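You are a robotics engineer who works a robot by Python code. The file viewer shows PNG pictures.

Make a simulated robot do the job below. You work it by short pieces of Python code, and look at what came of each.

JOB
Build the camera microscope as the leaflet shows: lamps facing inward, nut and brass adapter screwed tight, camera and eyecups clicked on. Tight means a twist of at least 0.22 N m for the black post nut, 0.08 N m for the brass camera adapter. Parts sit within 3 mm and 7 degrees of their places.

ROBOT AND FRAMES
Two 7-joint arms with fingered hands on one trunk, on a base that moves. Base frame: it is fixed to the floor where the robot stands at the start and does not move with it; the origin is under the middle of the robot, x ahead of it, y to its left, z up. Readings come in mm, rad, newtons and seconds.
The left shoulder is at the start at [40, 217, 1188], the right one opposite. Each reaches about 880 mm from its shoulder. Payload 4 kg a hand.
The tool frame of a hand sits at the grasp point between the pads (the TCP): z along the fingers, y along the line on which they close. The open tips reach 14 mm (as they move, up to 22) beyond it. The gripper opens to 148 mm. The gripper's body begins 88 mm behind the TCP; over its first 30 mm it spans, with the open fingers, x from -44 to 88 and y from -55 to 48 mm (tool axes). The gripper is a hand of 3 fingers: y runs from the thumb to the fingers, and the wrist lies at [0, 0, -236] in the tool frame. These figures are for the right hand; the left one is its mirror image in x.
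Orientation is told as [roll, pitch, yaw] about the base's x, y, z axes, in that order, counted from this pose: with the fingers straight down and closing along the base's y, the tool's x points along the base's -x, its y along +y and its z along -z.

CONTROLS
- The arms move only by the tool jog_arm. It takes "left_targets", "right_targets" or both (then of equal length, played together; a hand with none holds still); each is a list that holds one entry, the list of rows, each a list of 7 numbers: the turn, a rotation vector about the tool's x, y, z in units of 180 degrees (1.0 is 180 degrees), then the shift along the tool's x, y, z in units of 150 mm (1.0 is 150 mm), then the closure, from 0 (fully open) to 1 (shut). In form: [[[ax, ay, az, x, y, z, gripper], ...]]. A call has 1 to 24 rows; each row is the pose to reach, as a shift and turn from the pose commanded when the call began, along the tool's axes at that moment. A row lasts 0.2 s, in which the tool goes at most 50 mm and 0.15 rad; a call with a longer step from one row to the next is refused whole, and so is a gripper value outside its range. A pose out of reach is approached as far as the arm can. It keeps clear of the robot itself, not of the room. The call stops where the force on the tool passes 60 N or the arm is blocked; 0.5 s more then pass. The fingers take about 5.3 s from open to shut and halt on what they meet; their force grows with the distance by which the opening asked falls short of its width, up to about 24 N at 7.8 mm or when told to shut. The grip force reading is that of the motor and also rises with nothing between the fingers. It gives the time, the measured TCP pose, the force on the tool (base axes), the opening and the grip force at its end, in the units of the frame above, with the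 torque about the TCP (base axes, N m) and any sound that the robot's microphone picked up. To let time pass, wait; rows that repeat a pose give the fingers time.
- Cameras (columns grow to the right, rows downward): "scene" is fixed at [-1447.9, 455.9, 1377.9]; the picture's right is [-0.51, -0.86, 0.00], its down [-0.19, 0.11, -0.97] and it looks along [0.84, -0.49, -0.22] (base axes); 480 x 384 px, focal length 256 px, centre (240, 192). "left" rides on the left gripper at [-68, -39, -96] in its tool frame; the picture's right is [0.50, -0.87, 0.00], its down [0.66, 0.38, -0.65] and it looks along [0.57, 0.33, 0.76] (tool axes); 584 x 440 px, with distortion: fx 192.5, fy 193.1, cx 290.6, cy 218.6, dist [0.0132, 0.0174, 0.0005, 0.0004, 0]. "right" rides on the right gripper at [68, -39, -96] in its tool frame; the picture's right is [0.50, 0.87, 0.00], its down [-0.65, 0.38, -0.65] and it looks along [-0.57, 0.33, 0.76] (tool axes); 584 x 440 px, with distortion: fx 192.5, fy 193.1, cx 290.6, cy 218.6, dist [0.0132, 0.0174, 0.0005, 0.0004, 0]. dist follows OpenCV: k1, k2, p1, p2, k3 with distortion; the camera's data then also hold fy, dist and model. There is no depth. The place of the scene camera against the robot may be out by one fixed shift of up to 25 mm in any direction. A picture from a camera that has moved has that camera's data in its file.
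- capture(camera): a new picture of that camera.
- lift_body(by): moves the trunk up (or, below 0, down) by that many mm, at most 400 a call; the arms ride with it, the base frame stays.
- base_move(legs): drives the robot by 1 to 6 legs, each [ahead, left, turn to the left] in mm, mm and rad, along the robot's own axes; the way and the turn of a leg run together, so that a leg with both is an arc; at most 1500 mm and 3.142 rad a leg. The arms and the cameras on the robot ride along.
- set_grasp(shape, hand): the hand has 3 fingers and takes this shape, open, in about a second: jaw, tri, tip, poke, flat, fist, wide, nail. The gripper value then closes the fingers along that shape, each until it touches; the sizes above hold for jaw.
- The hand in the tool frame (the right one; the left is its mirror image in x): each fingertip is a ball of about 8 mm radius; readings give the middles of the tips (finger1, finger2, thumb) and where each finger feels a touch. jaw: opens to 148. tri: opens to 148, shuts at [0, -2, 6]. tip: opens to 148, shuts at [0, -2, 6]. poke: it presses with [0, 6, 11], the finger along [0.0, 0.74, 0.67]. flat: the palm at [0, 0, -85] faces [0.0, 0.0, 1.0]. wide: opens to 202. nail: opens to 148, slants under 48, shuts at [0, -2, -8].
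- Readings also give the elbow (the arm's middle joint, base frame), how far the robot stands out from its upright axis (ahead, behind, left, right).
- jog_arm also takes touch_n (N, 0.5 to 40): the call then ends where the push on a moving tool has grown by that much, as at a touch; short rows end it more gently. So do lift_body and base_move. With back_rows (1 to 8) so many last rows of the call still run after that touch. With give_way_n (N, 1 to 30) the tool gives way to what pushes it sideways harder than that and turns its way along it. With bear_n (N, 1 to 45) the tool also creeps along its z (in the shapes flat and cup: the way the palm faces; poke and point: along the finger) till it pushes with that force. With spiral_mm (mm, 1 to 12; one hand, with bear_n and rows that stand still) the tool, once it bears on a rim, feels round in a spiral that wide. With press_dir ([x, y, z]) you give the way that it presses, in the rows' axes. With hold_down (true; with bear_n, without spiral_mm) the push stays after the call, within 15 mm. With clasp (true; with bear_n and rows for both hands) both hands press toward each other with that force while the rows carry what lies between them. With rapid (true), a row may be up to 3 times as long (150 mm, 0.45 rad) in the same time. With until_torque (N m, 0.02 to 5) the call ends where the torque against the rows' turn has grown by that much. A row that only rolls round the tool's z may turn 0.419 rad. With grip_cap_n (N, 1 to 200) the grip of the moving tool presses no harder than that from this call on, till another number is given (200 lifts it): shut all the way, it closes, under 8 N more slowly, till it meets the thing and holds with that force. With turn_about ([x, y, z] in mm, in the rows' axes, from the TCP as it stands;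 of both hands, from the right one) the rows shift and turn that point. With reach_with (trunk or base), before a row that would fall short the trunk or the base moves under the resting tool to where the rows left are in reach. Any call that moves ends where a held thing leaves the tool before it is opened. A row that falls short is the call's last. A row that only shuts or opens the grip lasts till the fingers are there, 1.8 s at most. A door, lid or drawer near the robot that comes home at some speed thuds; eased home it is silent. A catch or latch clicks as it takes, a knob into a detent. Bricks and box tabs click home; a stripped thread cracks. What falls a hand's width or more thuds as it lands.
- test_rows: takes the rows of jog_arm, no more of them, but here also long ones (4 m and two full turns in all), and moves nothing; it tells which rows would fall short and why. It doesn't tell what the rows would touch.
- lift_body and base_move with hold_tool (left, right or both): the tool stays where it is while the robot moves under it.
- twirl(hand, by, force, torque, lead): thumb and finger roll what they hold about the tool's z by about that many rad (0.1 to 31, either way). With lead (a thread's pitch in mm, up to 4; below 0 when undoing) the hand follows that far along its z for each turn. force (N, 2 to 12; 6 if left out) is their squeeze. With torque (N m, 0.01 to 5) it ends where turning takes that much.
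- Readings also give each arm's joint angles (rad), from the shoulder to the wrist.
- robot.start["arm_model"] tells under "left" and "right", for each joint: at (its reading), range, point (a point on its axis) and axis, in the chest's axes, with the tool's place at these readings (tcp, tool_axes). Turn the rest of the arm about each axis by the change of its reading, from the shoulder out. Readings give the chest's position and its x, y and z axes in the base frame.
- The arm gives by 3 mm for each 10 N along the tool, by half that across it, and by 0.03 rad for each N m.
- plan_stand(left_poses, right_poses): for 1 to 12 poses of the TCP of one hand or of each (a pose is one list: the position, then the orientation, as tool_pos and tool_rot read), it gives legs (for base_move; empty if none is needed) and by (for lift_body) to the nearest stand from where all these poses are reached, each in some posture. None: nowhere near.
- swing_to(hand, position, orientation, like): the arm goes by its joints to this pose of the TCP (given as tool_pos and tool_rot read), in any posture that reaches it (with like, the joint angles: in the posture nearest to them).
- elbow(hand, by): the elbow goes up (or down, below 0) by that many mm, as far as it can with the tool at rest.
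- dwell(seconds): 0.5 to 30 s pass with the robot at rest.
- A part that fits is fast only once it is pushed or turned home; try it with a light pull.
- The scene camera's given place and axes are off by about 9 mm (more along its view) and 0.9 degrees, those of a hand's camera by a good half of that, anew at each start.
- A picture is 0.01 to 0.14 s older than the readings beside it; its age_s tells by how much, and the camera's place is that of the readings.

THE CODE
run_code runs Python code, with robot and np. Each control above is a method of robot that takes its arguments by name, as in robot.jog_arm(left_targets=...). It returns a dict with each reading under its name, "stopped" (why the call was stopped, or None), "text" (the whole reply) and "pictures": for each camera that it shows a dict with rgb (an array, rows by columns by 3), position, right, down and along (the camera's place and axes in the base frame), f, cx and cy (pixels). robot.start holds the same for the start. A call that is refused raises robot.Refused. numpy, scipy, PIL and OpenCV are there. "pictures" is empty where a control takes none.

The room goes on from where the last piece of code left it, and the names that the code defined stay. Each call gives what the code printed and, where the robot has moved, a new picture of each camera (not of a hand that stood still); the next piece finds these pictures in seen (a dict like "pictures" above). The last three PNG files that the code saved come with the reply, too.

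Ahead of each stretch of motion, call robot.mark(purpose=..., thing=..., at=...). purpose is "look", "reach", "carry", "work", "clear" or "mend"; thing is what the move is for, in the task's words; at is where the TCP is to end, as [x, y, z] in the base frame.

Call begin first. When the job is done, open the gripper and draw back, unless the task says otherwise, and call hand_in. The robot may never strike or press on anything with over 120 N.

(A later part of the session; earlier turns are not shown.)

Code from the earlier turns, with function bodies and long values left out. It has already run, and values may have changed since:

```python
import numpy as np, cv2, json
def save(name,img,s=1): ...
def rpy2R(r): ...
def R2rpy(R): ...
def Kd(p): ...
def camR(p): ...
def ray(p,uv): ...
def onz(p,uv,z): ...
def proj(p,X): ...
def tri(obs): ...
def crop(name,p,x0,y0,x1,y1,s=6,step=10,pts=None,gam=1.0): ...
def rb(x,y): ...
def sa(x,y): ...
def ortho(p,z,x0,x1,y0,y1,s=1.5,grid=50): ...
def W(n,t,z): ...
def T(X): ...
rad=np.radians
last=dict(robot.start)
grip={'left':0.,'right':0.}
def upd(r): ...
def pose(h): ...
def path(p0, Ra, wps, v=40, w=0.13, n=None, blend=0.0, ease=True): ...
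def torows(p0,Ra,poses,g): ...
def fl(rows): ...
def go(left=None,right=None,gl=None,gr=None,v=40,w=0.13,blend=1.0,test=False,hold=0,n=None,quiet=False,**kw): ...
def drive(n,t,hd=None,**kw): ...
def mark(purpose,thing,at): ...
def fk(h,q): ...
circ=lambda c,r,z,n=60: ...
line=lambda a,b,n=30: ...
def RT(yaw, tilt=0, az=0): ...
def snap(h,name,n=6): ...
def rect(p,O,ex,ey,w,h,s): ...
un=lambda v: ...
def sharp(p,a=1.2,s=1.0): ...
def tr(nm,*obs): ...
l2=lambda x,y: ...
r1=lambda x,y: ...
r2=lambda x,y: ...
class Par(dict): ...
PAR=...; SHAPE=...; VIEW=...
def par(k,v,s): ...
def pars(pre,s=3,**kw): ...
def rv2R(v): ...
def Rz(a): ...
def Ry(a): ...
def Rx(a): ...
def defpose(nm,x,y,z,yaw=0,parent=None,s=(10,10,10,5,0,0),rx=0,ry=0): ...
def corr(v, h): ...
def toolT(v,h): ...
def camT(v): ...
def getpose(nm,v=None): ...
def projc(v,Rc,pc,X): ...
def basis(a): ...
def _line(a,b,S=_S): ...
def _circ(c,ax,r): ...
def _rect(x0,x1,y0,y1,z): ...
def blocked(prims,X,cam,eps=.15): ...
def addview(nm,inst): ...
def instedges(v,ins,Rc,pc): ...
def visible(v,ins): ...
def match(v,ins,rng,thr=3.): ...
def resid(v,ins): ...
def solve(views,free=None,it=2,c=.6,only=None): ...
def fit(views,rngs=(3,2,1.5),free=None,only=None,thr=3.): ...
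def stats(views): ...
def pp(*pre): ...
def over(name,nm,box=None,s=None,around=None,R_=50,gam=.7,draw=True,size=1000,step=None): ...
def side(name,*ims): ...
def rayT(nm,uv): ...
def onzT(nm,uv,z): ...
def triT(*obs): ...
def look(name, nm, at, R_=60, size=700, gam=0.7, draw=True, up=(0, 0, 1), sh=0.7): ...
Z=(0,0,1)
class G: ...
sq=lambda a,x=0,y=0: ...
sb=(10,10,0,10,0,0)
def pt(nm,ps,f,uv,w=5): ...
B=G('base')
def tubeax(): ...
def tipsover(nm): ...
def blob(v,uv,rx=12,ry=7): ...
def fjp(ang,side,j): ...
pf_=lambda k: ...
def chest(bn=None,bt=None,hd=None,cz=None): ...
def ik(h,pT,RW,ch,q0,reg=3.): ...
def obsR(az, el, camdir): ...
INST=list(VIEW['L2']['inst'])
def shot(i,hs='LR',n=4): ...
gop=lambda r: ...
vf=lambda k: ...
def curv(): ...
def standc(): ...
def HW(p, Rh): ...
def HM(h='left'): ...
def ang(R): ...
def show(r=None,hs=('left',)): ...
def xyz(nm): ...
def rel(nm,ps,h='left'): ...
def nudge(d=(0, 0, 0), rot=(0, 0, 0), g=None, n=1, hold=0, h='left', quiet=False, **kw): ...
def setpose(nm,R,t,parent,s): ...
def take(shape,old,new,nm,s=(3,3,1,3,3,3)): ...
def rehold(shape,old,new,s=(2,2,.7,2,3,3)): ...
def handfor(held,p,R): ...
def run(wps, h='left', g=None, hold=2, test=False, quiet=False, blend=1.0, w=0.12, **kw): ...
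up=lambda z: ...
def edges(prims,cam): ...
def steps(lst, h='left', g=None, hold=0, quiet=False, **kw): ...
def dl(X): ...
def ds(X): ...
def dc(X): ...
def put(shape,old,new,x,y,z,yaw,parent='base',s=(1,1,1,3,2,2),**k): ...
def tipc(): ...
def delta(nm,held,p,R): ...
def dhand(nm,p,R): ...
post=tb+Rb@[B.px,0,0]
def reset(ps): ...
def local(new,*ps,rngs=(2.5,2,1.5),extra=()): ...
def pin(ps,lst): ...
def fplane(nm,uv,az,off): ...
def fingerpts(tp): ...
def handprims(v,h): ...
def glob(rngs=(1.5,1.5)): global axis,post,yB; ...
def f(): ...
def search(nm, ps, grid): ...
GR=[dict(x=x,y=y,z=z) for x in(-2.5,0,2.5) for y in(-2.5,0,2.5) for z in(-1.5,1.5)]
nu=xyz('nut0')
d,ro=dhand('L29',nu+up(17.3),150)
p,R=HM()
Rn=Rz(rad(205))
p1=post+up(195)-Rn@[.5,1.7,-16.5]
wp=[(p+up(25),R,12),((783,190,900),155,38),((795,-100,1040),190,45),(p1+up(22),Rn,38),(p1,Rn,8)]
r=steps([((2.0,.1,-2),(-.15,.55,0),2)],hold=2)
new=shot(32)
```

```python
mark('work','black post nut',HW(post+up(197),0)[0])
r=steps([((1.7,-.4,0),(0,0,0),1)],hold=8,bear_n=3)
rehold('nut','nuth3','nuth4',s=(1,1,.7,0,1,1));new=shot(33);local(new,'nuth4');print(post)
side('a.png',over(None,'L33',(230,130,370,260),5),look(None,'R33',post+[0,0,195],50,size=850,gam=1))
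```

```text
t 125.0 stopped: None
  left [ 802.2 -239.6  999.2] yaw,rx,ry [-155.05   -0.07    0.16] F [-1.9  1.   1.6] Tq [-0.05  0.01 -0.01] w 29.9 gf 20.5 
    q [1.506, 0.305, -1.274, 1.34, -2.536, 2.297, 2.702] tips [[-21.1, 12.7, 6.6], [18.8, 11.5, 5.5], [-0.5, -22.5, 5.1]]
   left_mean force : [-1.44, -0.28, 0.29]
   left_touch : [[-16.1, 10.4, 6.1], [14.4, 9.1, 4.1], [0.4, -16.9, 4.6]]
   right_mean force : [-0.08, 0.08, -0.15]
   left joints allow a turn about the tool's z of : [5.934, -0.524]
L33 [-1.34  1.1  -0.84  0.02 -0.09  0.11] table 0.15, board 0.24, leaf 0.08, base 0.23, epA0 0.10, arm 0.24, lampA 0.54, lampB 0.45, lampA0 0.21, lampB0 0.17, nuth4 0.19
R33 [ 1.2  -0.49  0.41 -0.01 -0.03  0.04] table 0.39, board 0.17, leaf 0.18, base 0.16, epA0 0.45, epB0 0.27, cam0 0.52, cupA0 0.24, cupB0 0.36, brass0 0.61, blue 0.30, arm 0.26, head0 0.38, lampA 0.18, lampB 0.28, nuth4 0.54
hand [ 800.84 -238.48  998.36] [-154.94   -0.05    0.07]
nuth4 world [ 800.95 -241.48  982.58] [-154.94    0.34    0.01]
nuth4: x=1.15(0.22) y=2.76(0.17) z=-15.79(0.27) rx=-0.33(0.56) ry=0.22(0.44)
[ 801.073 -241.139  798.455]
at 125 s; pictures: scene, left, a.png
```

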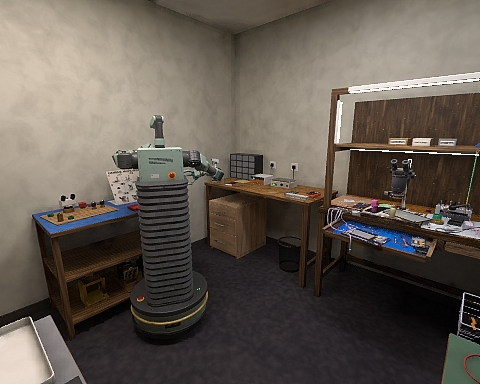

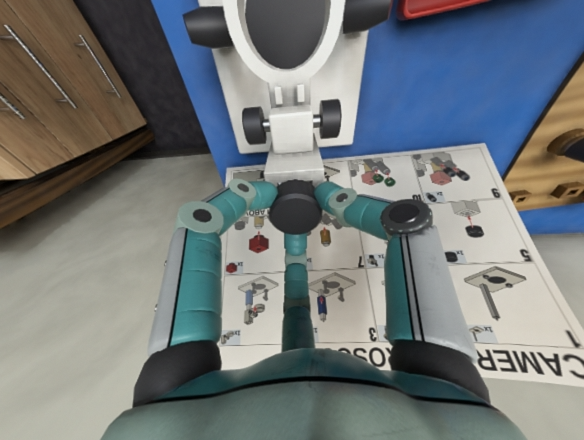

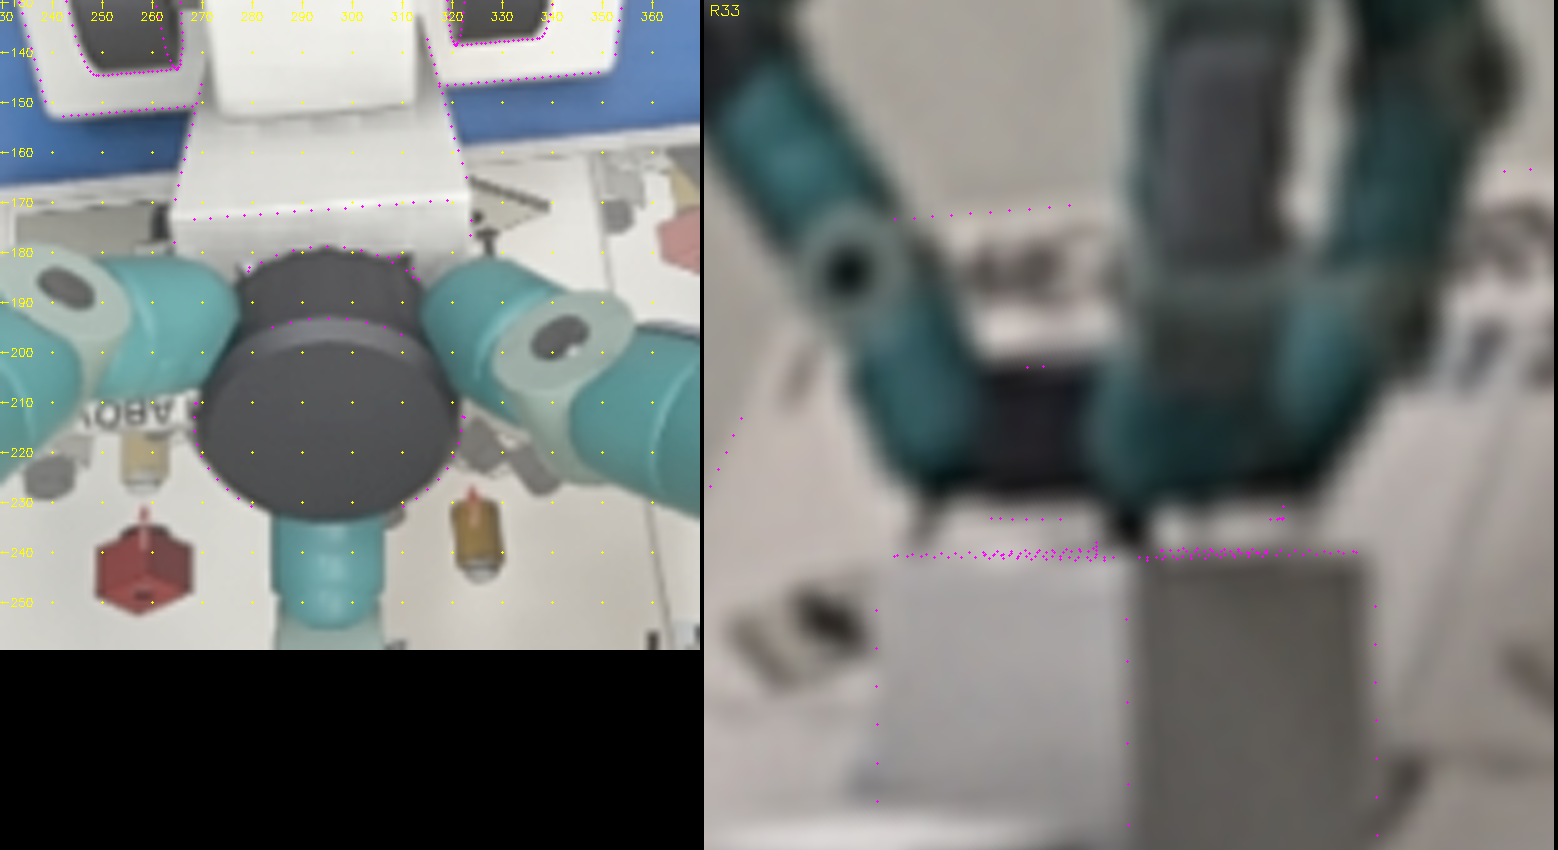

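```python
def roll(a,n,g=None,hold=0,dz=0,quiet=False,**kw):
    # turn about the tool's z (plus = clockwise from above)
    if g is not None: grip['left']=g
    wt=np.ones(n)
    if n>=4: wt[0]=wt[-1]=.5
    u=list(np.cumsum(wt)/wt.sum());u+=[1.]*hold
    r=upd(robot.jog_arm(left_targets=fl([[0,0,a*x/np.pi,0,0,dz*x/150,grip['left']] for x in u]),**kw))
    if not quiet: show(r)
    return r
try: r=roll(5.3,20,bear_n=4,until_torque=.2,turn_about=[-1,1.8,0])
except robot.Refused as e: print(e)
rehold('nut','nuth4','nuth5',s=(1.5,1.5,1,0,1,1));new=shot(34);local(new,'nuth5');print(post)
side('a.png',over(None,'L34',(230,130,370,260),5),look(None,'R34',post+[0,0,195],50,size=850,gam=1))
```

```text
t 129.6 stopped: None
  left [ 801.9 -239.7  997.6] yaw,rx,ry [-98.62   0.05   0.34] F [-2.6  3.1  3.6] Tq [0.04 0.03 0.06] w 30.4 gf 19.8 
    q [1.834, 0.302, -1.873, 1.339, -1.787, 1.698, -2.309] tips [[-19.4, 12.2, 4.9], [18.3, 11.7, 4.8], [-0.5, -22.5, 5.1]]
   left_touch : [[-16.4, 8.2, 4.8], [14.0, 8.5, 4.7], [0.5, -17.1, 5.1]]
   left joints allow a turn about the tool's z of : [0.698, -5.76]
L34 [-0.63 -0.31  0.5   0.   -0.16  0.09] table 0.39, board 0.24, leaf 0.06, base 0.20, epA0 0.12, cam0 0.34, cupA0 0.94, brass0 0.59, blue 0.28, arm 0.24, lampA 0.33, lampB 0.47, lampA0 0.48, lampB0 0.23, nuth5 0.60
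R34 [ 1.1  -0.52  0.38 -0.01 -0.04  0.03] table 0.38, board 0.18, leaf 0.19, base 0.15, epA0 0.45, epB0 0.31, cam0 0.63, cupA0 0.22, cupB0 0.37, brass0 0.60, blue 0.26, arm 0.25, head0 0.39, lampA 0.21, lampB 0.29, nuth5 0.37
hand [ 801.3  -240.02  998.1 ] [-98.52   0.05   0.18]
nuth5 world [ 801.33 -241.99  982.86] [-98.52   0.47   0.86]
nuth5: x=1.94(0.26) y=0.37(0.24) z=-15.24(0.31) rx=-0.74(0.85) ry=0.32(0.62)
[ 801.073 -241.139  798.455]
at 130 s; pictures: scene, left, a.png
```

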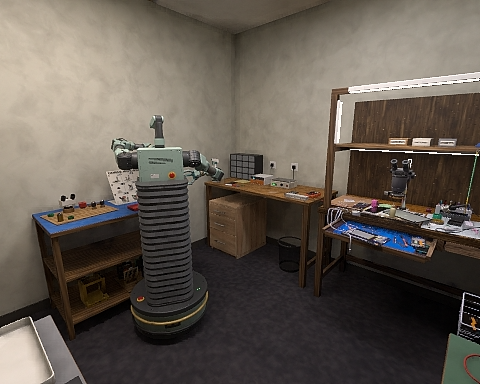

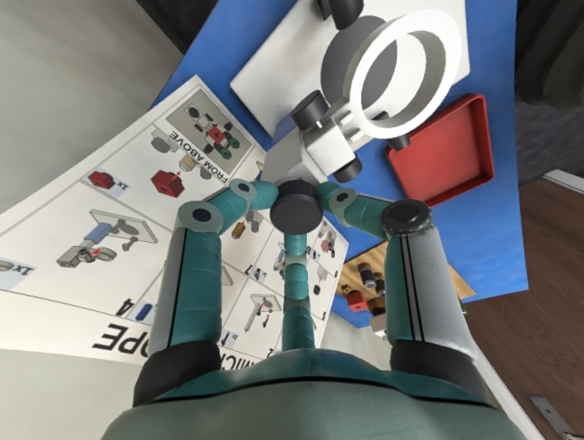

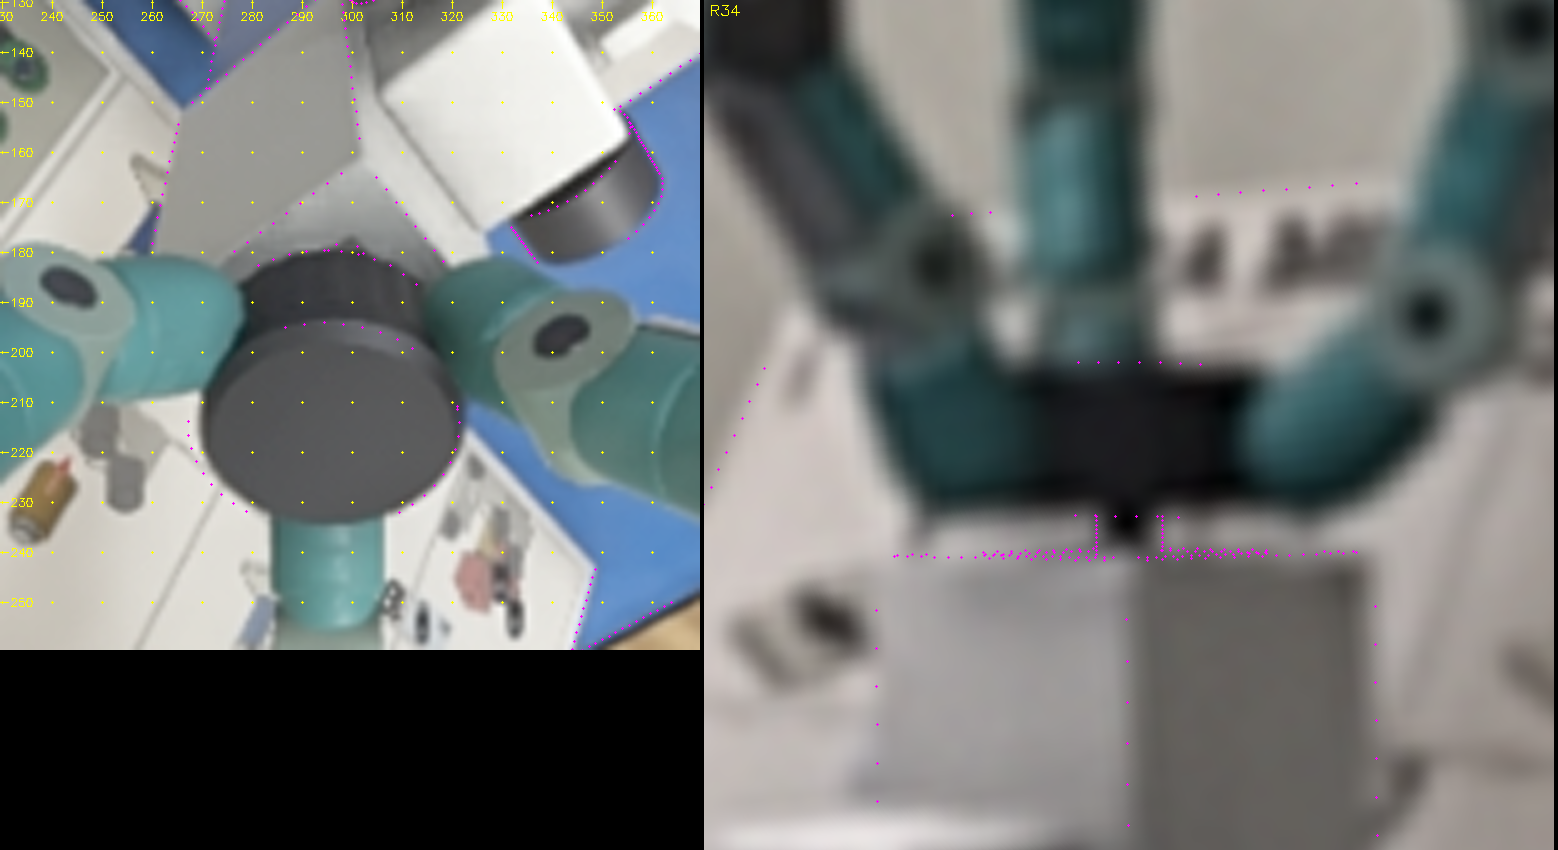

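```python
def zprof(nm,c,z0,z1,offs):
    v=VIEW[nm];Rc,pc=camT(v);x=un(np.cross(np.array(c)-pc,Z));zs=np.arange(z0,z1,.5);o=0
    for e in offs:
        uv=projc(v,Rc,pc,np.array([c+x*e+up(z) for z in zs])).astype(np.float32);o=o+cv2.remap(v['f32'],uv[None,:,0],uv[None,:,1],cv2.INTER_CUBIC)[0].mean(1)/len(offs)
    return zs,o
for nm in('R33','R34'): print(nm,(zprof(nm,post,180,189,(-10,-9,-8))[1]*100).round().astype(int))
r=upd(robot.twirl(hand='left',by=12,force=6,torque=.25,lead=1.25));show(r);print(r['text'])
```

```text
R33 [36 36 36 36 35 33 32 30 26 22 18 13  9  6  4  3  2  1]
R34 [23 23 24 24 23 21 18 15 12  9  6  4  2  1  1  1  1  0]
t 178.5 stopped: None
  left [ 802.3 -241.5  994.7] yaw,rx,ry [-80.46   0.08  -0.1 ] F [ 0.3 -0.2  0.3] Tq [-0.    0.03 -0.03] w 41.3 gf 0.0 
    q [1.876, 0.284, -1.958, 1.342, -1.7, 1.62, -1.97] tips [[-25.2, 16.4, 7.6], [23.8, 14.8, 6.2], [0.4, -29.0, 6.6]]
   left_mean force : [0.26, 1.11, -0.03]
   right_mean force : [0.22, 0.0, -0.2]
   fingers rolled : 12.008
   strokes : 7
t: 178.5
left_tool_pos: [837.8, 13.4, 994.7]
left_tool_rot: [0.002, 0.001, -1.096]
left_ft_force: [0.3, -0.1, 0.3]
left_mean force: [0.26, 1.11, -0.03]
left_torque: [-0.01, 0.03, -0.03]
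left_grip_width: 41.3
left_finger_force: 0.0
left_shape: tip
left_fingertips: [[-25.2, 16.4, 7.6], [23.8, 14.8, 6.2], [0.4, -29.0, 6.6]]
left_joint angles: [1.876, 0.284, -1.958, 1.342, -1.7, 1.62, -1.97]
left_elbow: [700.1, 260.6, 1283.2]
right_tool_pos: [729.6, -236.0, 973.6]
right_tool_rot: [1.371, 0.513, -0.105]
right_ft_force: [0.8, 0.0, -0.1]
right_mean force: [0.22, 0.0, -0.2]
right_torque: [0.01, -0.02, 0.01]
right_grip_width: 106.2
right_finger_force: 0.0
right_shape: jaw
right_fingertips: [[52.9, 31.6, 6.0], [-53.0, 30.1, 6.7], [-0.1, -62.4, 6.0]]
right_joint angles: [0.918, 0.705, -0.799, 1.096, -1.375, 1.95, 1.478]
right_elbow: [445.2, -430.4, 1026.6]
trunk travel left (down, up): [-356.0, 149.0]
robot x, y, heading: [261.2, 56.7, -0.218]
stands out: [638.0, 276.0, 369.0, 516.0]
chest position: [267.2, 52.7, 1184.7]
chest axes: [[0.9765, -0.2156, -0.0051], [0.2156, 0.9765, 0.0011], [0.0047, -0.0022, 1.0]]
fingers rolled: 12.008
strokes: 7
at 178 s; pictures: scene, left
```

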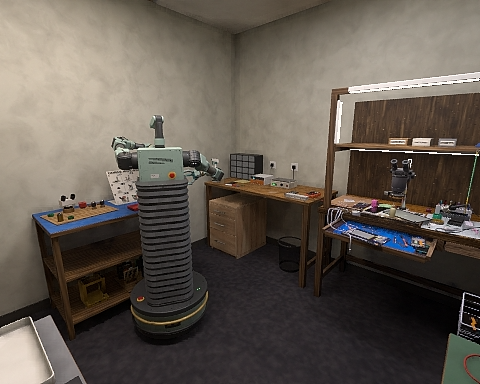

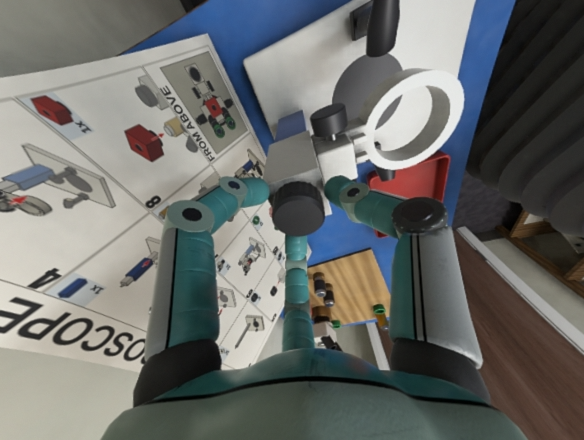

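```python
grip['left']=1-last['left_grip_width']/148
put('nut','nuth5','nutA',B.px,0,182,0,s=(1,1,3,0,1,1))
new=shot(35);local(new,'nutA','arm')
print((zprof('R35',post,176,189,(-10,-9,-8))[1]*100).round().astype(int))
side('a.png',over(None,'L35',(230,130,370,260),5),look(None,'R35',post+[0,0,195],50,size=850,gam=1))
```

```text
L35 [-0.65 -0.72 -1.    0.05 -0.06 -0.13] table 0.49, board 0.17, leaf 0.10, base 0.17, epA0 0.30, epB0 0.24, blue 0.33, lampA 0.41, lampB 0.52, nutA 0.21, arm 0.21
R35 [ 1.03 -0.37  0.17  0.   -0.07  0.03] table 0.36, board 0.17, leaf 0.17, base 0.15, epA0 0.45, epB0 0.31, cam0 0.59, cupA0 0.23, cupB0 0.36, brass0 0.50, blue 0.26, head0 0.39, lampA 0.20, lampB 0.27, nutA 0.35, arm 0.26
hand [ 801.66 -242.23  993.7 ] [-80.58   0.12  -0.16]
nutA world [ 800.85 -241.51  979.98] [-0.81 -0.19  0.1 ]
nutA: x=99.47(0.16) y=-0.38(0.19) z=181.52(0.24) rx=-0.19(0.40) ry=0.10(0.51)
arm world [ 801.54 -241.    898.84] [-0.89  0.13 -0.95]
arm: x=100.16(0.09) y=0.14(0.11) z=100.38(0.22) yaw=-0.08(0.05) rx=0.15(0.09) ry=-0.95(0.10)
[15 14 14 13 11 10  8  6  4  3  2  1  1  1  1  1  1  1  1  2  2  2  2  2  2  2]
at 178 s; pictures: a.png
```

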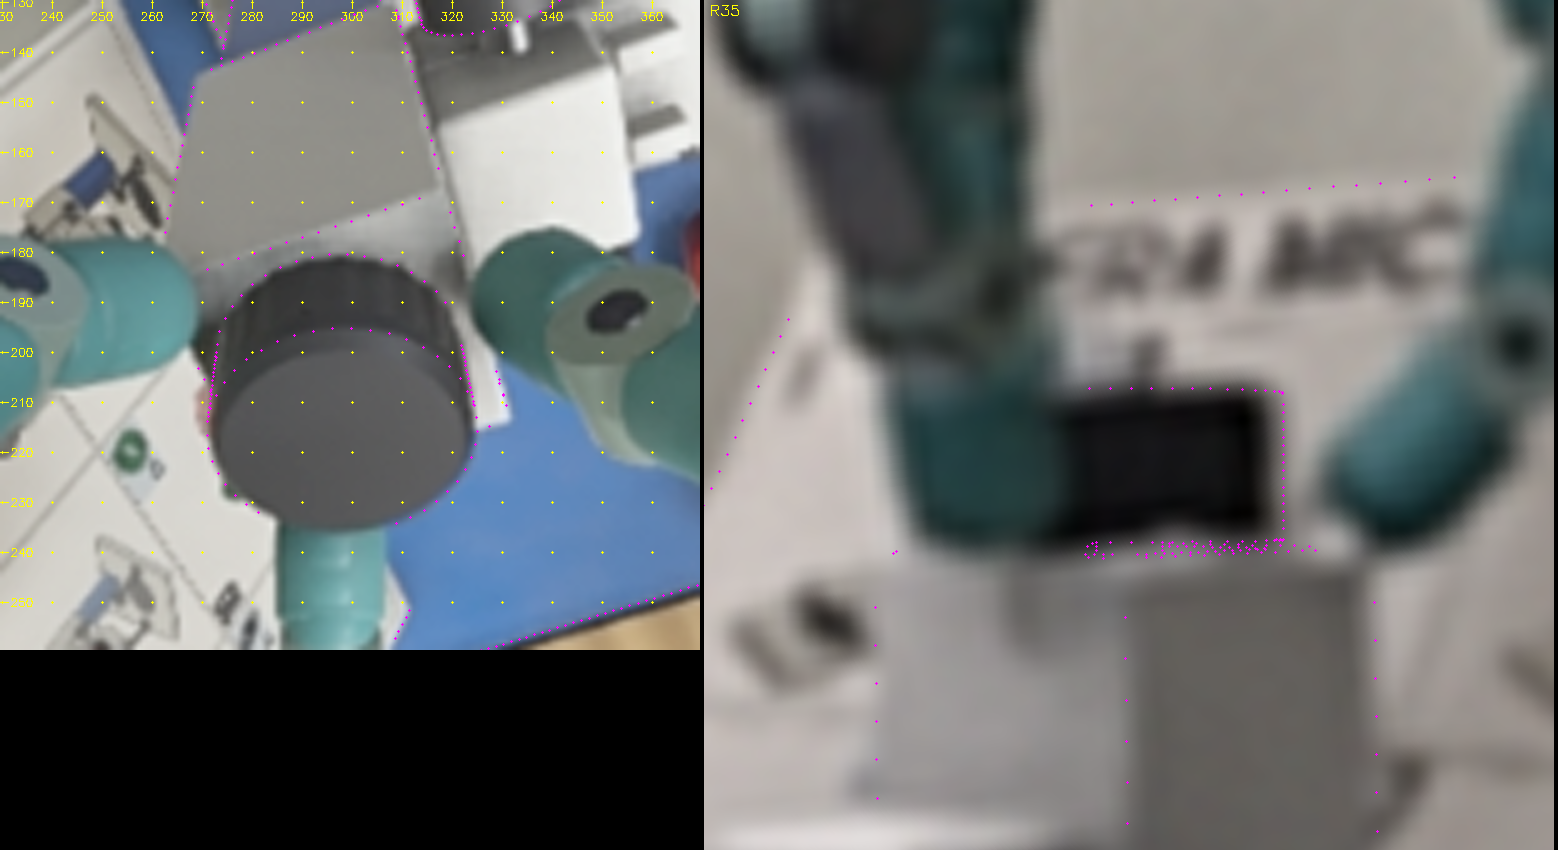

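```python
def rewind(a,n,d,g,hold=1):
    # open hand turns back about the vertical while it shifts by d
    p,R=pose('left');grip['left']=g;dl=R.T@W(*d)/150
    wt=np.ones(n);wt[0]=.3;wt[-1]=.4;u=list(np.cumsum(wt)/wt.sum())+[1.]*hold
    r=upd(robot.jog_arm(left_targets=fl([[0,0,-a*x/np.pi,*dl,g] for x in u])));show(r);return r
r=rewind(4.8,14,(-.6,.9,2.0),gop(32))
new=shot(36);local(new,'nutA');print(rel('L36','nutA')[1])
```

```text
t 181.8 stopped: None
  left [ 802.4 -240.8  997.7] yaw,rx,ry [-165.54    0.26   -0.11] F [0.2 0.  1.1] Tq [0.01 0.02 0.03] w 47.8 gf 0.0 
    q [1.74, 0.323, -1.702, 1.346, -1.991, 1.857, 2.768] tips [[-26.6, 16.7, 6.3], [27.6, 15.7, 5.9], [-0.5, -31.1, 6.2]]
   left joints allow a turn about the tool's z of : [5.76, -0.698]
L36 [-2.09  0.82 -0.2   0.03 -0.08 -0.14] table 0.07, board 0.42, leaf 0.16, base 0.22, blue 0.29, arm 0.37, lampA 0.40, lampB 0.84, lampA0 0.21, nutA 0.14
R36 [ 1.09 -0.4   0.17  0.   -0.06  0.03] table 0.39, board 0.17, leaf 0.15, base 0.15, epA0 0.43, epB0 0.32, cam0 0.59, cupA0 0.23, cupB0 0.36, brass0 0.51, blue 0.30, arm 0.24, head0 0.40, lampA 0.20, lampB 0.27, nutA 0.41
hand [ 800.34 -239.99  997.5 ] [-165.68    0.29   -0.19]
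nutA world [ 800.91 -241.28  979.6 ] [-0.81 -0.06  0.23]
nutA: x=99.53(0.19) y=-0.14(0.11) z=181.15(0.24) rx=-0.07(0.43) ry=0.23(0.31)
[ -0.155   1.466 -17.887]
at 182 s; pictures: scene, left
```

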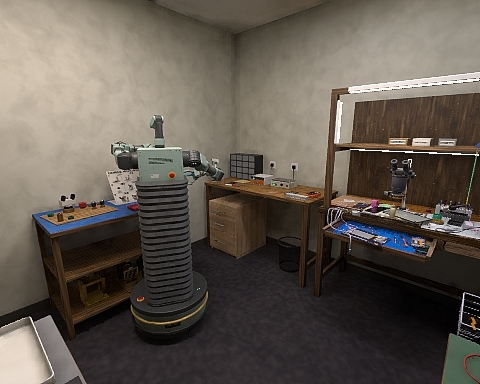

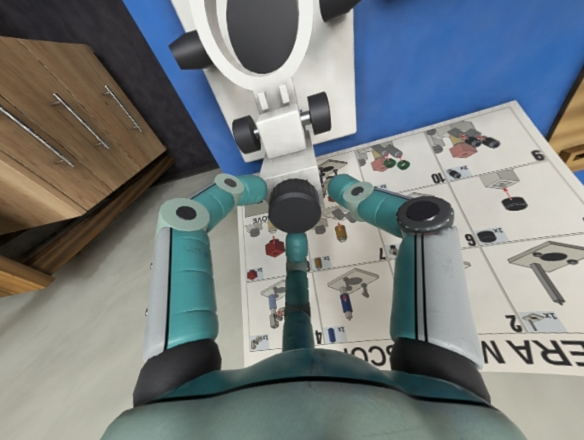

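```python
r=nudge((.3,-.7,0),g=1,hold=4,grip_cap_n=10)
r=roll(5.2,24,dz=1.0,until_torque=.12,turn_about=[0,.5,0])
```

```text
t 183.9 stopped: None
  left [ 802.1 -241.6  996.2] yaw,rx,ry [-165.83    0.15   -0.14] F [-0.6  1.2  0.5] Tq [ 0.02 -0.02 -0.05] w 31.0 gf 9.5 
    q [1.738, 0.319, -1.703, 1.342, -1.991, 1.857, 2.765] tips [[-21.8, 12.4, 4.7], [19.1, 10.8, 4.8], [-1.0, -22.9, 6.5]]
   left_mean force : [-0.86, 0.94, -0.13]
   left_touch : [[-15.8, 10.1, 5.0], [15.0, 8.2, 5.0], [1.2, -17.1, 6.0]]
   right_mean force : [-0.03, -0.13, 0.36]
   left joints allow a turn about the tool's z of : [5.76, -0.698]
t 189.3 stopped: None
  left [ 801.  -239.6  995.6] yaw,rx,ry [-103.49   -0.14    0.15] F [-1.5  2.4  0.1] Tq [-0.    0.02  0.06] w 29.9 gf 9.8 
    q [1.887, 0.284, -1.977, 1.346, -1.672, 1.6, -2.37] tips [[-21.8, 12.4, 4.7], [18.8, 10.9, 6.0], [-1.0, -22.9, 6.5]]
   left_touch : [[-16.1, 9.6, 5.2], [14.3, 7.2, 5.0], [-0.1, -18.1, 5.6]]
   left joints allow a turn about the tool's z of : [0.524, -5.411]
at 189 s; pictures: scene, left
```

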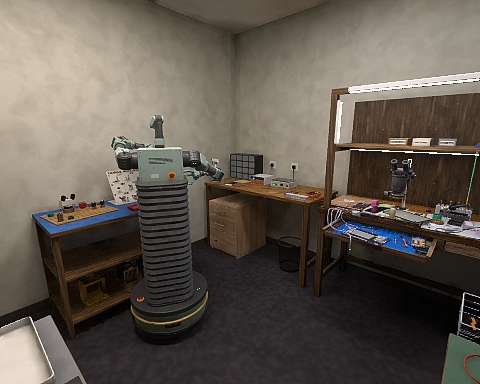

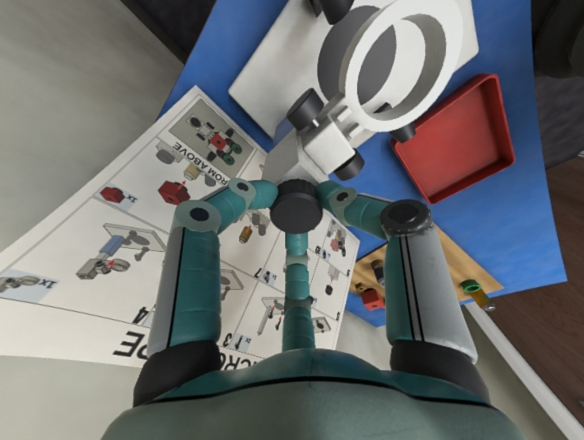

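```python
r=nudge(g=gop(32),quiet=True)
r=rewind(5.0,15,(0,0,.5),gop(32))
put('nut','nutA','nutB',B.px,0,180.4,0,s=(1,1,3,0,1,1))
new=shot(37);local(new,'nutB');print(rel('L37','nutB')[1])
d,_=dhand('L37',post+up(198),0);print(d)
if np.abs(d).max()<3.5:
    r=nudge(d*.5,g=1,hold=4,grip_cap_n=12)
    r=roll(3.3,24,dz=.5,until_torque=.12)
```

```text
t 194.3 stopped: None
  left [ 802.7 -240.4  997. ] yaw,rx,ry [-177.     -0.17   -0.12] F [-0.3 -0.4 -0.5] Tq [ 0.03 -0.03 -0.03] w 48.5 gf 0.0 
    q [1.763, 0.319, -1.742, 1.349, -1.944, 1.81, 2.59] tips [[-26.9, 15.8, 6.2], [26.6, 14.6, 6.5], [0.3, -31.2, 4.8]]
   left joints allow a turn about the tool's z of : [5.585, -0.873]
L37 [-2.27  1.18 -0.87  0.04 -0.04 -0.01] table 0.11, leaf 0.22, base 0.13, blue 0.30, arm 0.32, lampA 0.35, lampB 0.78, nutB 0.12
R37 [ 1.06 -0.4   0.2   0.01 -0.06  0.03] table 0.38, board 0.17, leaf 0.14, base 0.14, epA0 0.43, epB0 0.29, cam0 0.64, cupA0 0.23, cupB0 0.36, brass0 0.52, blue 0.24, arm 0.25, head0 0.40, lampA 0.20, lampB 0.29, nutB 0.34
hand [ 800.4  -239.18  996.13] [-177.     -0.13   -0.16]
nutB world [ 800.92 -241.3   978.67] [-0.81 -0.02  0.3 ]
nutB: x=99.55(0.18) y=-0.17(0.14) z=180.21(0.24) rx=-0.03(0.47) ry=0.30(0.32)
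[ -0.365   2.104 -17.474]
[ 0.673 -1.957  0.322]
t 195.5 stopped: None
  left [ 802.  -242.6  995.4] yaw,rx,ry [-177.11   -0.17   -0.12] F [-0.3 -0.4  0.3] Tq [ 0.04 -0.02  0.08] w 32.3 gf 7.9 
    q [1.761, 0.316, -1.742, 1.346, -1.943, 1.81, 2.588] tips [[-19.3, 12.1, 5.8], [18.6, 11.3, 5.8], [0.3, -24.3, 5.6]]
   left_mean force : [0.02, 0.18, 0.35]
   left_touch : [[-15.6, 7.6, 4.9], [13.9, 8.5, 6.2], [0.7, -19.5, 5.7]]
   right_mean force : [0.07, 0.11, -0.31]
   left joints allow a turn about the tool's z of : [5.585, -0.873]
t 200.9 stopped: None
  left [ 801.3 -240.3  994.9] yaw,rx,ry [-5.86 -0.03  0.23] F [-3.3  3.2  1. ] Tq [0.04 0.06 0.08] w 33.2 gf 11.6 
    q [1.862, 0.29, -1.934, 1.339, -1.723, 1.644, -0.677] tips [[-17.5, 12.9, 5.6], [18.6, 12.8, 5.4], [0.7, -22.7, 5.5]]
   left_touch : [[-13.7, 10.3, 4.9], [15.6, 9.6, 5.6], [0.9, -18.2, 4.4]]
   left joints allow a turn about the tool's z of : [2.269, -4.189]
at 201 s; pictures: scene, left
```

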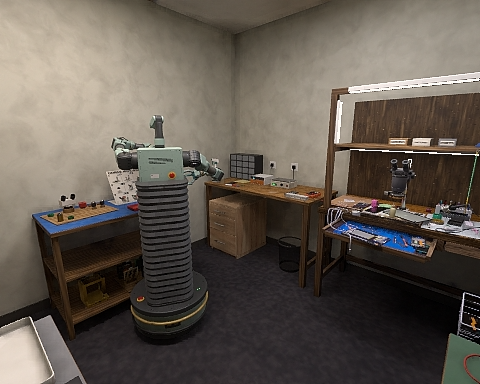

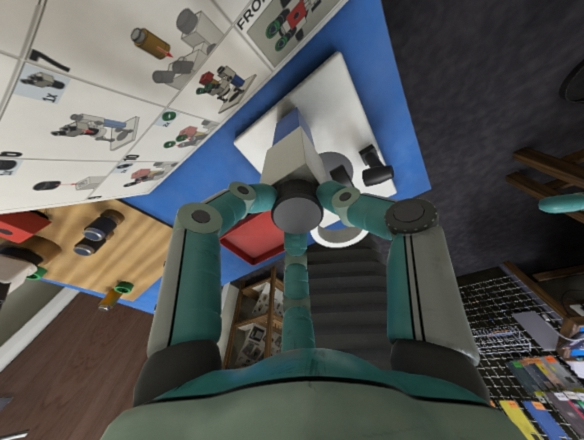

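```python
new=shot(38)
r=nudge((-.7,.7,0),g=1,hold=1,grip_cap_n=22)
r=roll(1.3,24,dz=.2,until_torque=.2)
new=shot(39)
side('a.png',*[over(None,n_,(262,170,332,240),9,draw=False,gam=.5) for n_ in('L38','L39')])
```

```text
t 201.6 stopped: None
  left [ 801.2 -240.   994.4] yaw,rx,ry [-5.74 -0.1   0.13] F [-1.7  0.  -0.6] Tq [0.02 0.03 0.07] w 33.2 gf 22.1 
    q [1.862, 0.293, -1.932, 1.349, -1.726, 1.639, -0.667] tips [[-17.5, 12.9, 5.6], [17.5, 12.9, 4.5], [0.7, -22.7, 5.5]]
   left_touch : [[-15.5, 10.0, 5.4], [15.0, 10.0, 5.1], [0.6, -18.6, 4.9]]
   left joints allow a turn about the tool's z of : [2.269, -4.189]
t 206.0 stopped: stopped in row 15 (left hand): the torque grew by the amount asked; the commanded pose is now the measured one
  left [ 801.9 -239.5  994.9] yaw,rx,ry [-48.89  -0.16   0.09] F [ 0.4  2.8 -0.1] Tq [-0.03 -0.01  0.28] w 33.2 gf 22.2 
    q [1.876, 0.29, -1.957, 1.351, -1.698, 1.616, -1.415] tips [[-17.5, 12.9, 5.6], [17.6, 12.3, 4.1], [0.7, -22.7, 5.5]]
   left_touch : [[-15.1, 10.0, 5.3], [14.6, 9.1, 3.6], [-0.6, -18.4, 4.8]]
   left joints allow a turn about the tool's z of : [1.571, -4.538]
   stopped in row 15 (left hand) : the torque grew by the amount asked; the commanded pose is now the measured one
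at 206 s; pictures: scene, left, a.png
```

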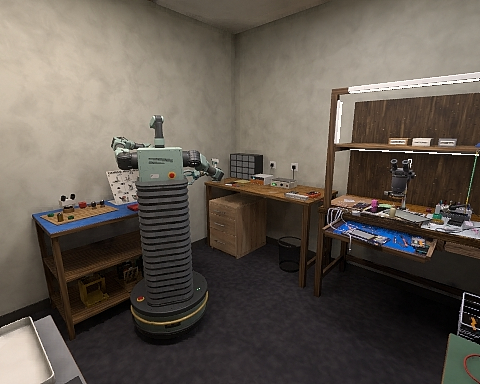

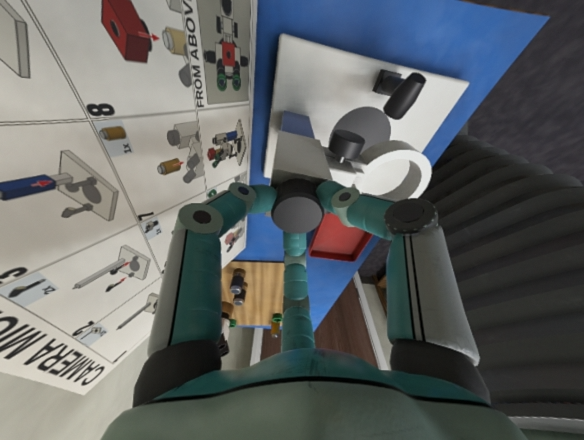

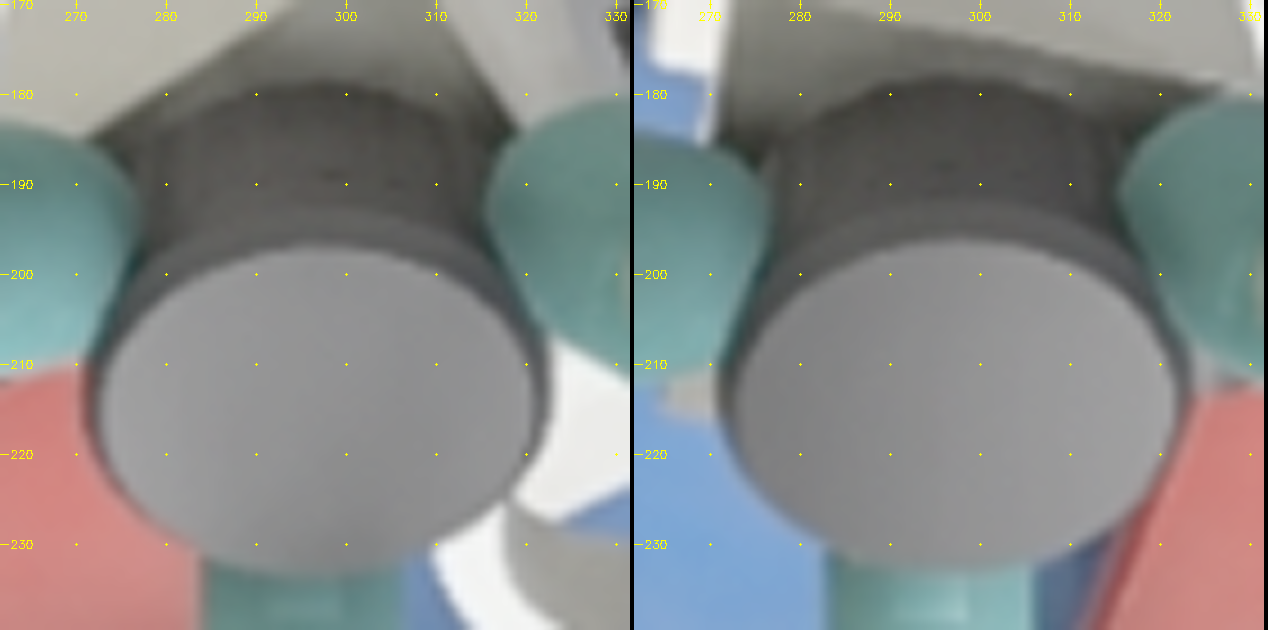

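```python
r=roll(.15,5,hold=2,until_torque=.09)
print([upd(robot.dwell(seconds=.5))['left_torque'][2] for i in range(2)])
new=shot(40);local(new,'base','nutB','arm')
side('a.png',look(None,'L23',(920,370,880),80,size=800,up=(1,0,0)),look(None,'L4',(930,375,850),90,size=800))
side('b.png',look(None,'L5',(930,375,840),80,size=800),look(None,'L10',(930,375,850),90,size=800))
pp('head.','head0:')
```

```text
t 207.8 stopped: stopped in row 5 (left hand): the torque grew by the amount asked; the commanded pose is now the measured one
  left [ 802.  -239.   994.9] yaw,rx,ry [-55.82  -0.16   0.24] F [0.1 3.1 0. ] Tq [-0.03 -0.05  0.37] w 32.8 gf 21.5 
    q [1.876, 0.29, -1.96, 1.347, -1.691, 1.614, -1.541] tips [[-17.5, 12.9, 5.6], [17.4, 12.0, 5.4], [0.7, -22.7, 5.5]]
   left_touch : [[-14.2, 9.8, 5.0], [14.6, 8.7, 4.1], [-1.0, -18.8, 5.0]]
   left joints allow a turn about the tool's z of : [1.396, -5.061]
   stopped in row 5 (left hand) : the torque grew by the amount asked; the commanded pose is now the measured one
[0.37, 0.33]
L40 [-0.71 -0.08  0.26  0.02 -0.07  0.03] table 0.07, board 0.18, leaf 0.08, epA0 0.31, epB0 0.20, cam0 0.67, cupB0 0.24, blue 0.19, head0 0.29, lampA 0.50, base 0.23, nutB 0.12, arm 0.20
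R40 [ 0.83 -0.37  0.02  0.   -0.07  0.01] table 0.42, board 0.20, leaf 0.18, epA0 0.49, epB0 0.30, cam0 0.52, cupA0 0.23, cupB0 0.38, brass0 0.50, blue 0.29, head0 0.37, lampA 0.19, lampB 0.28, base 0.14, nutB 0.31, arm 0.26
hand [ 801.34 -239.09  995.16] [-55.79  -0.04   0.24]
base world [ 701.23 -239.61  798.22] [-0.89  0.    0.  ]
base: x=701.23(0.22) y=-239.61(0.23) z=798.22(0.19) yaw=-0.89(0.04)
nutB world [ 800.75 -241.35  978.38] [-0.89 -0.09  0.22]
nutB: x=99.54(0.20) y=-0.19(0.27) z=180.16(0.32) rx=-0.09(0.50) ry=0.22(0.77)
arm world [ 801.22 -241.11  898.09] [-2.08  0.15 -0.06]
arm: x=100.00(0.11) y=0.06(0.13) z=99.87(0.24) yaw=-1.19(0.07) rx=0.15(0.09) ry=-0.06(0.10)
head. x0=-32.89(2.88) x1=24.75(2.88) hw=46.69(0.28) z0=58.31(0.17) z1=99.92(0.15) tx=-36.89(2.88) ty=30.97(0.15) tz=128.75(0.15) ta=29.78(0.27) tr=14.95(0.04) ti=11.79(0.21) px=7.08(2.88) pr=12.32(0.12) pz=107.07(0.16) ro=4.06(0.64)
head0: x=929.54(2.87) y=377.15(0.53) yaw=7.36(0.10)
at 209 s; pictures: scene, left, a.png, b.png
```

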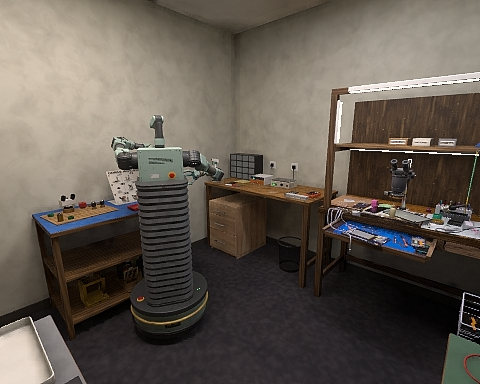

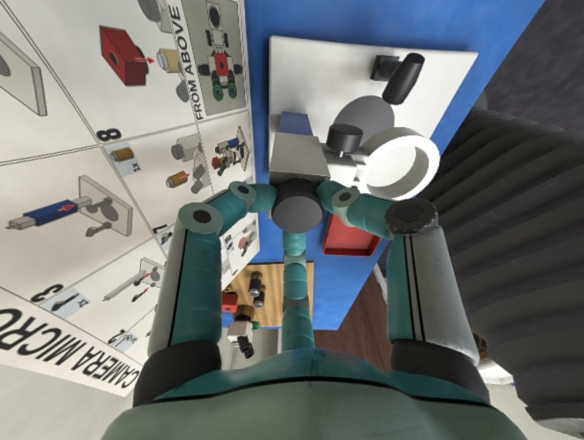

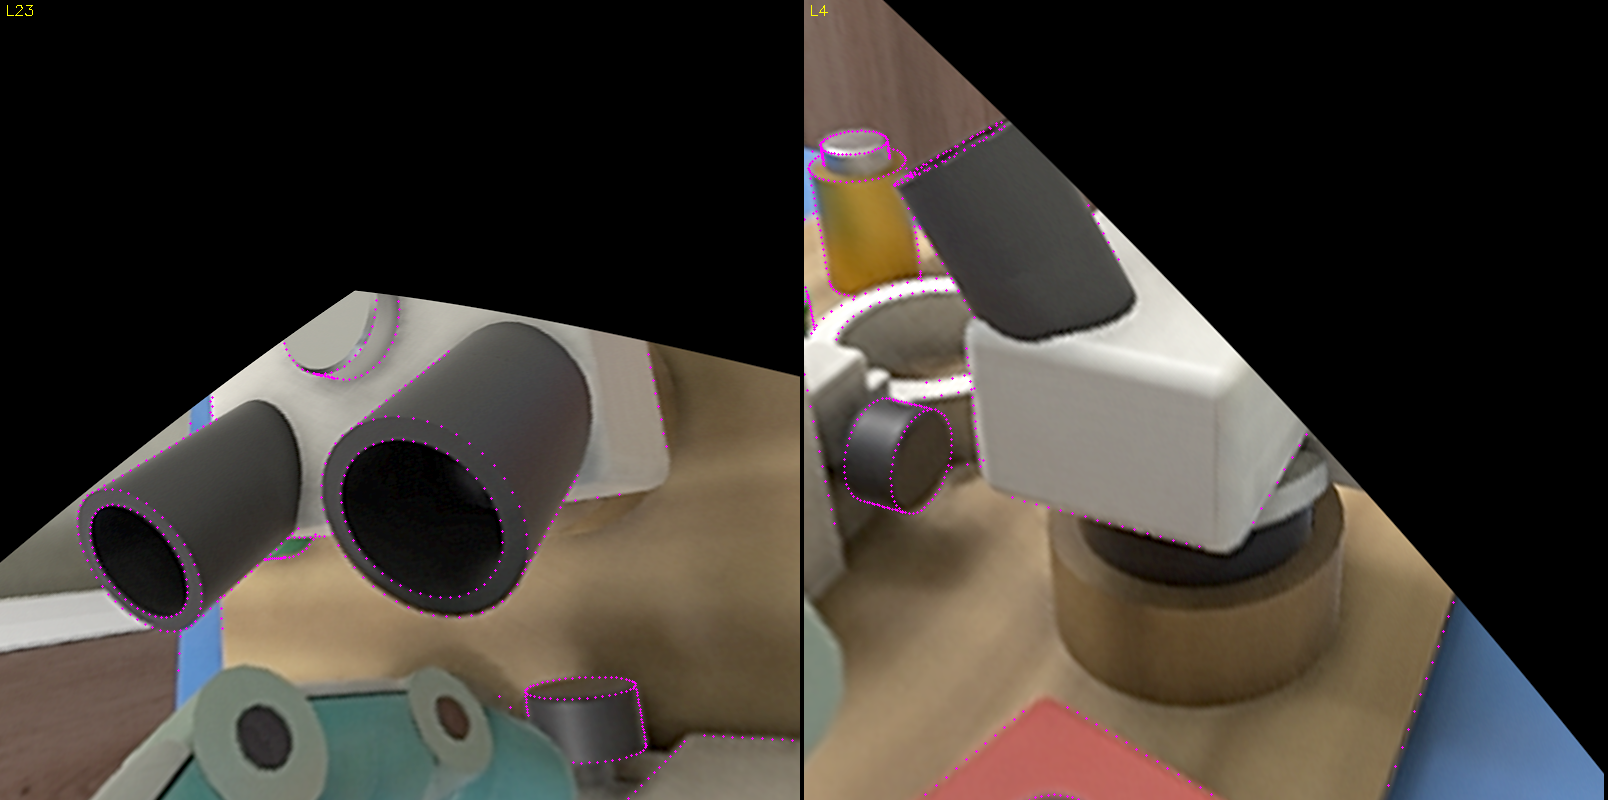

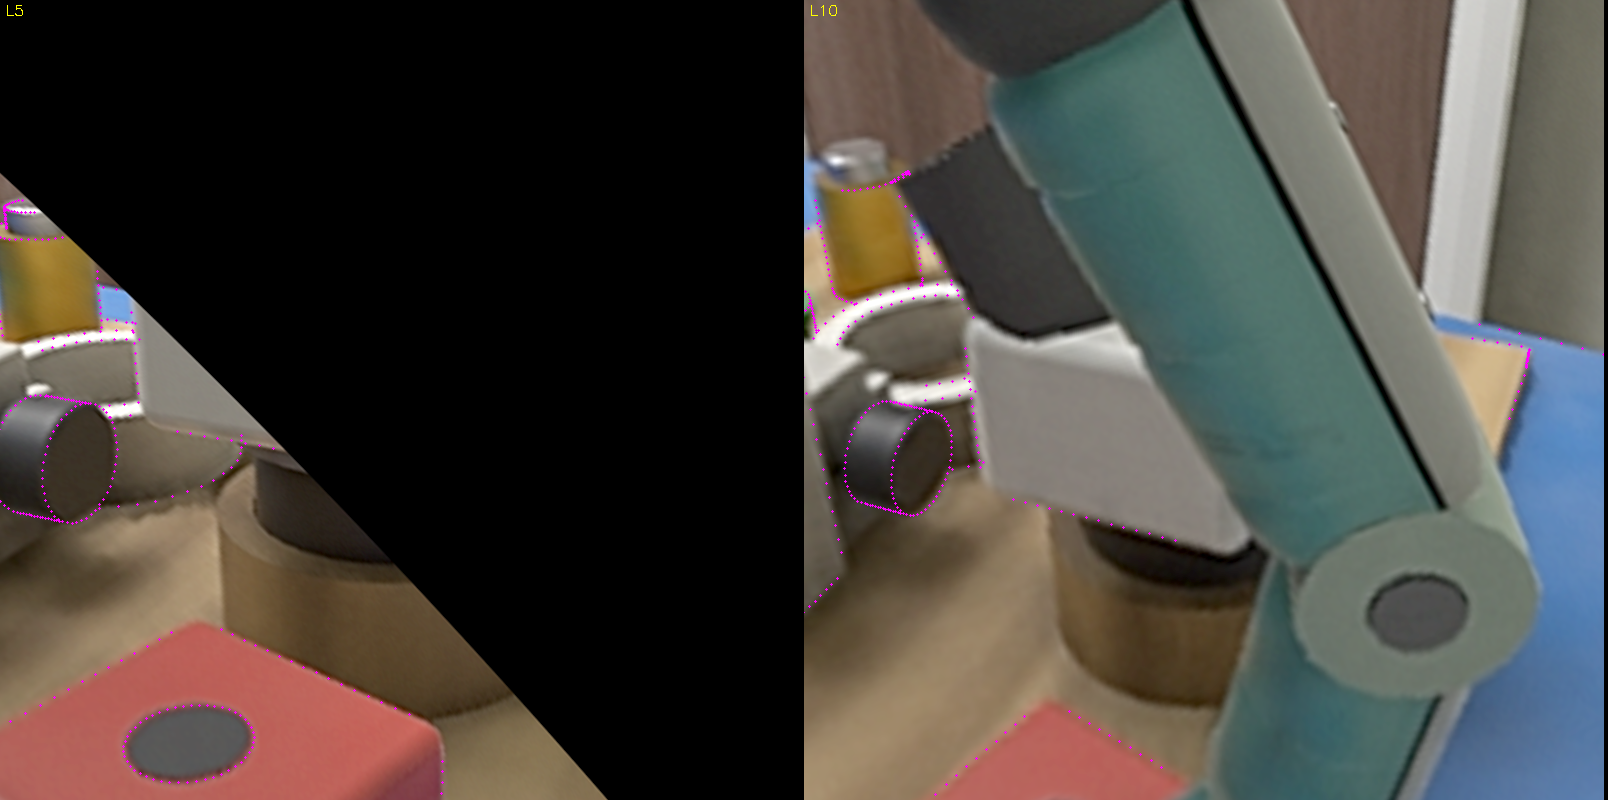

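```python
Rh0,th0=getpose('head0');px=PAR['head.px'];c=th0+Rh0@[px,0,0]
defpose('head0',c[0],c[1],0,7.35,'boardz',sb)
pars('head',3,x0=PAR['head.x0']-px,x1=PAR['head.x1']-px,tx=PAR['head.tx']-px,px=(0,0),bx=0,br=27.5,bz=(2,5),cr=34,cz=50,kx=47,kw=4,hr=33.5,hh=25,pz=108)
def f():
    g=G('head');ax=tubeax();c=(g.bx,0,0)
    return [('rbox',g.x0,g.x1,-g.hw,g.hw,g.z0,g.z1,g.ro),('cyl',(g.px,0,0),Z,g.pr,g.z1,g.pz),('cyl',c,Z,g.br,g.bz,g.cz+.5),('cyl',c,Z,g.cr,g.cz,g.z0),('box',25,g.kx,-g.kw,g.kw,g.cz,g.z0-.3)]+[q for s in(1,-1) for q in[('cylt',(g.tx,s*g.ty,g.tz),ax,g.tr,-42,0),('circ',(g.tx,s*g.ty,g.tz),ax,g.ti)]]
SHAPE['head']=f;SHAPE['hholder']=lambda:[('cyl',(PAR['head.bx'],0,0),Z,PAR['head.hr'],0,PAR['head.hh'])]
INST.append(('hholder','head0'))
for v in VIEW.values(): v['inst'].append(('hholder','head0'));v['M']={k:m for k,m in v['M'].items() if k[0]!='head'}
HV=['L2','L3','L4','L5','L6','L10','L11','L23','L24','R1','R4','L17','L18','L40','R23','R15']
fit(HV,(4,3,2,1.5),free=lambda k:k.startswith('head'),only=['head0']);pp('head.','head0:')
side('a.png',look(None,'L2',(935,375,850),85,size=600),look(None,'L4',(935,375,840),70,size=600),look(None,'R1',(935,375,850),85,size=600))
side('b.png',look(None,'L40',(935,375,850),85,size=600),look(None,'R40',(935,375,850),85,size=600),look(None,'L24',(930,375,840),70,size=600))
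```

```text
head. x0=-39.80(0.07) x1=17.78(0.09) hw=46.56(0.09) z0=58.29(0.07) z1=99.99(0.07) tx=-43.91(0.05) ty=30.94(0.02) tz=128.82(0.03) ta=29.98(0.04) tr=14.95(0.01) ti=11.84(0.01) pr=12.43(0.04) pz=107.11(0.06) ro=4.03(0.22) bx=-1.07(0.13) br=27.09(0.18) bz=2.00(5.00) cr=35.10(0.24) cz=51.93(0.26) kx=47.19(0.96) kw=7.03(0.33) hr=34.49(0.11) hh=30.46(0.14)
head0: x=936.49(0.05) y=377.93(0.04) yaw=7.36(0.02)
at 209 s; pictures: a.png, b.png
```

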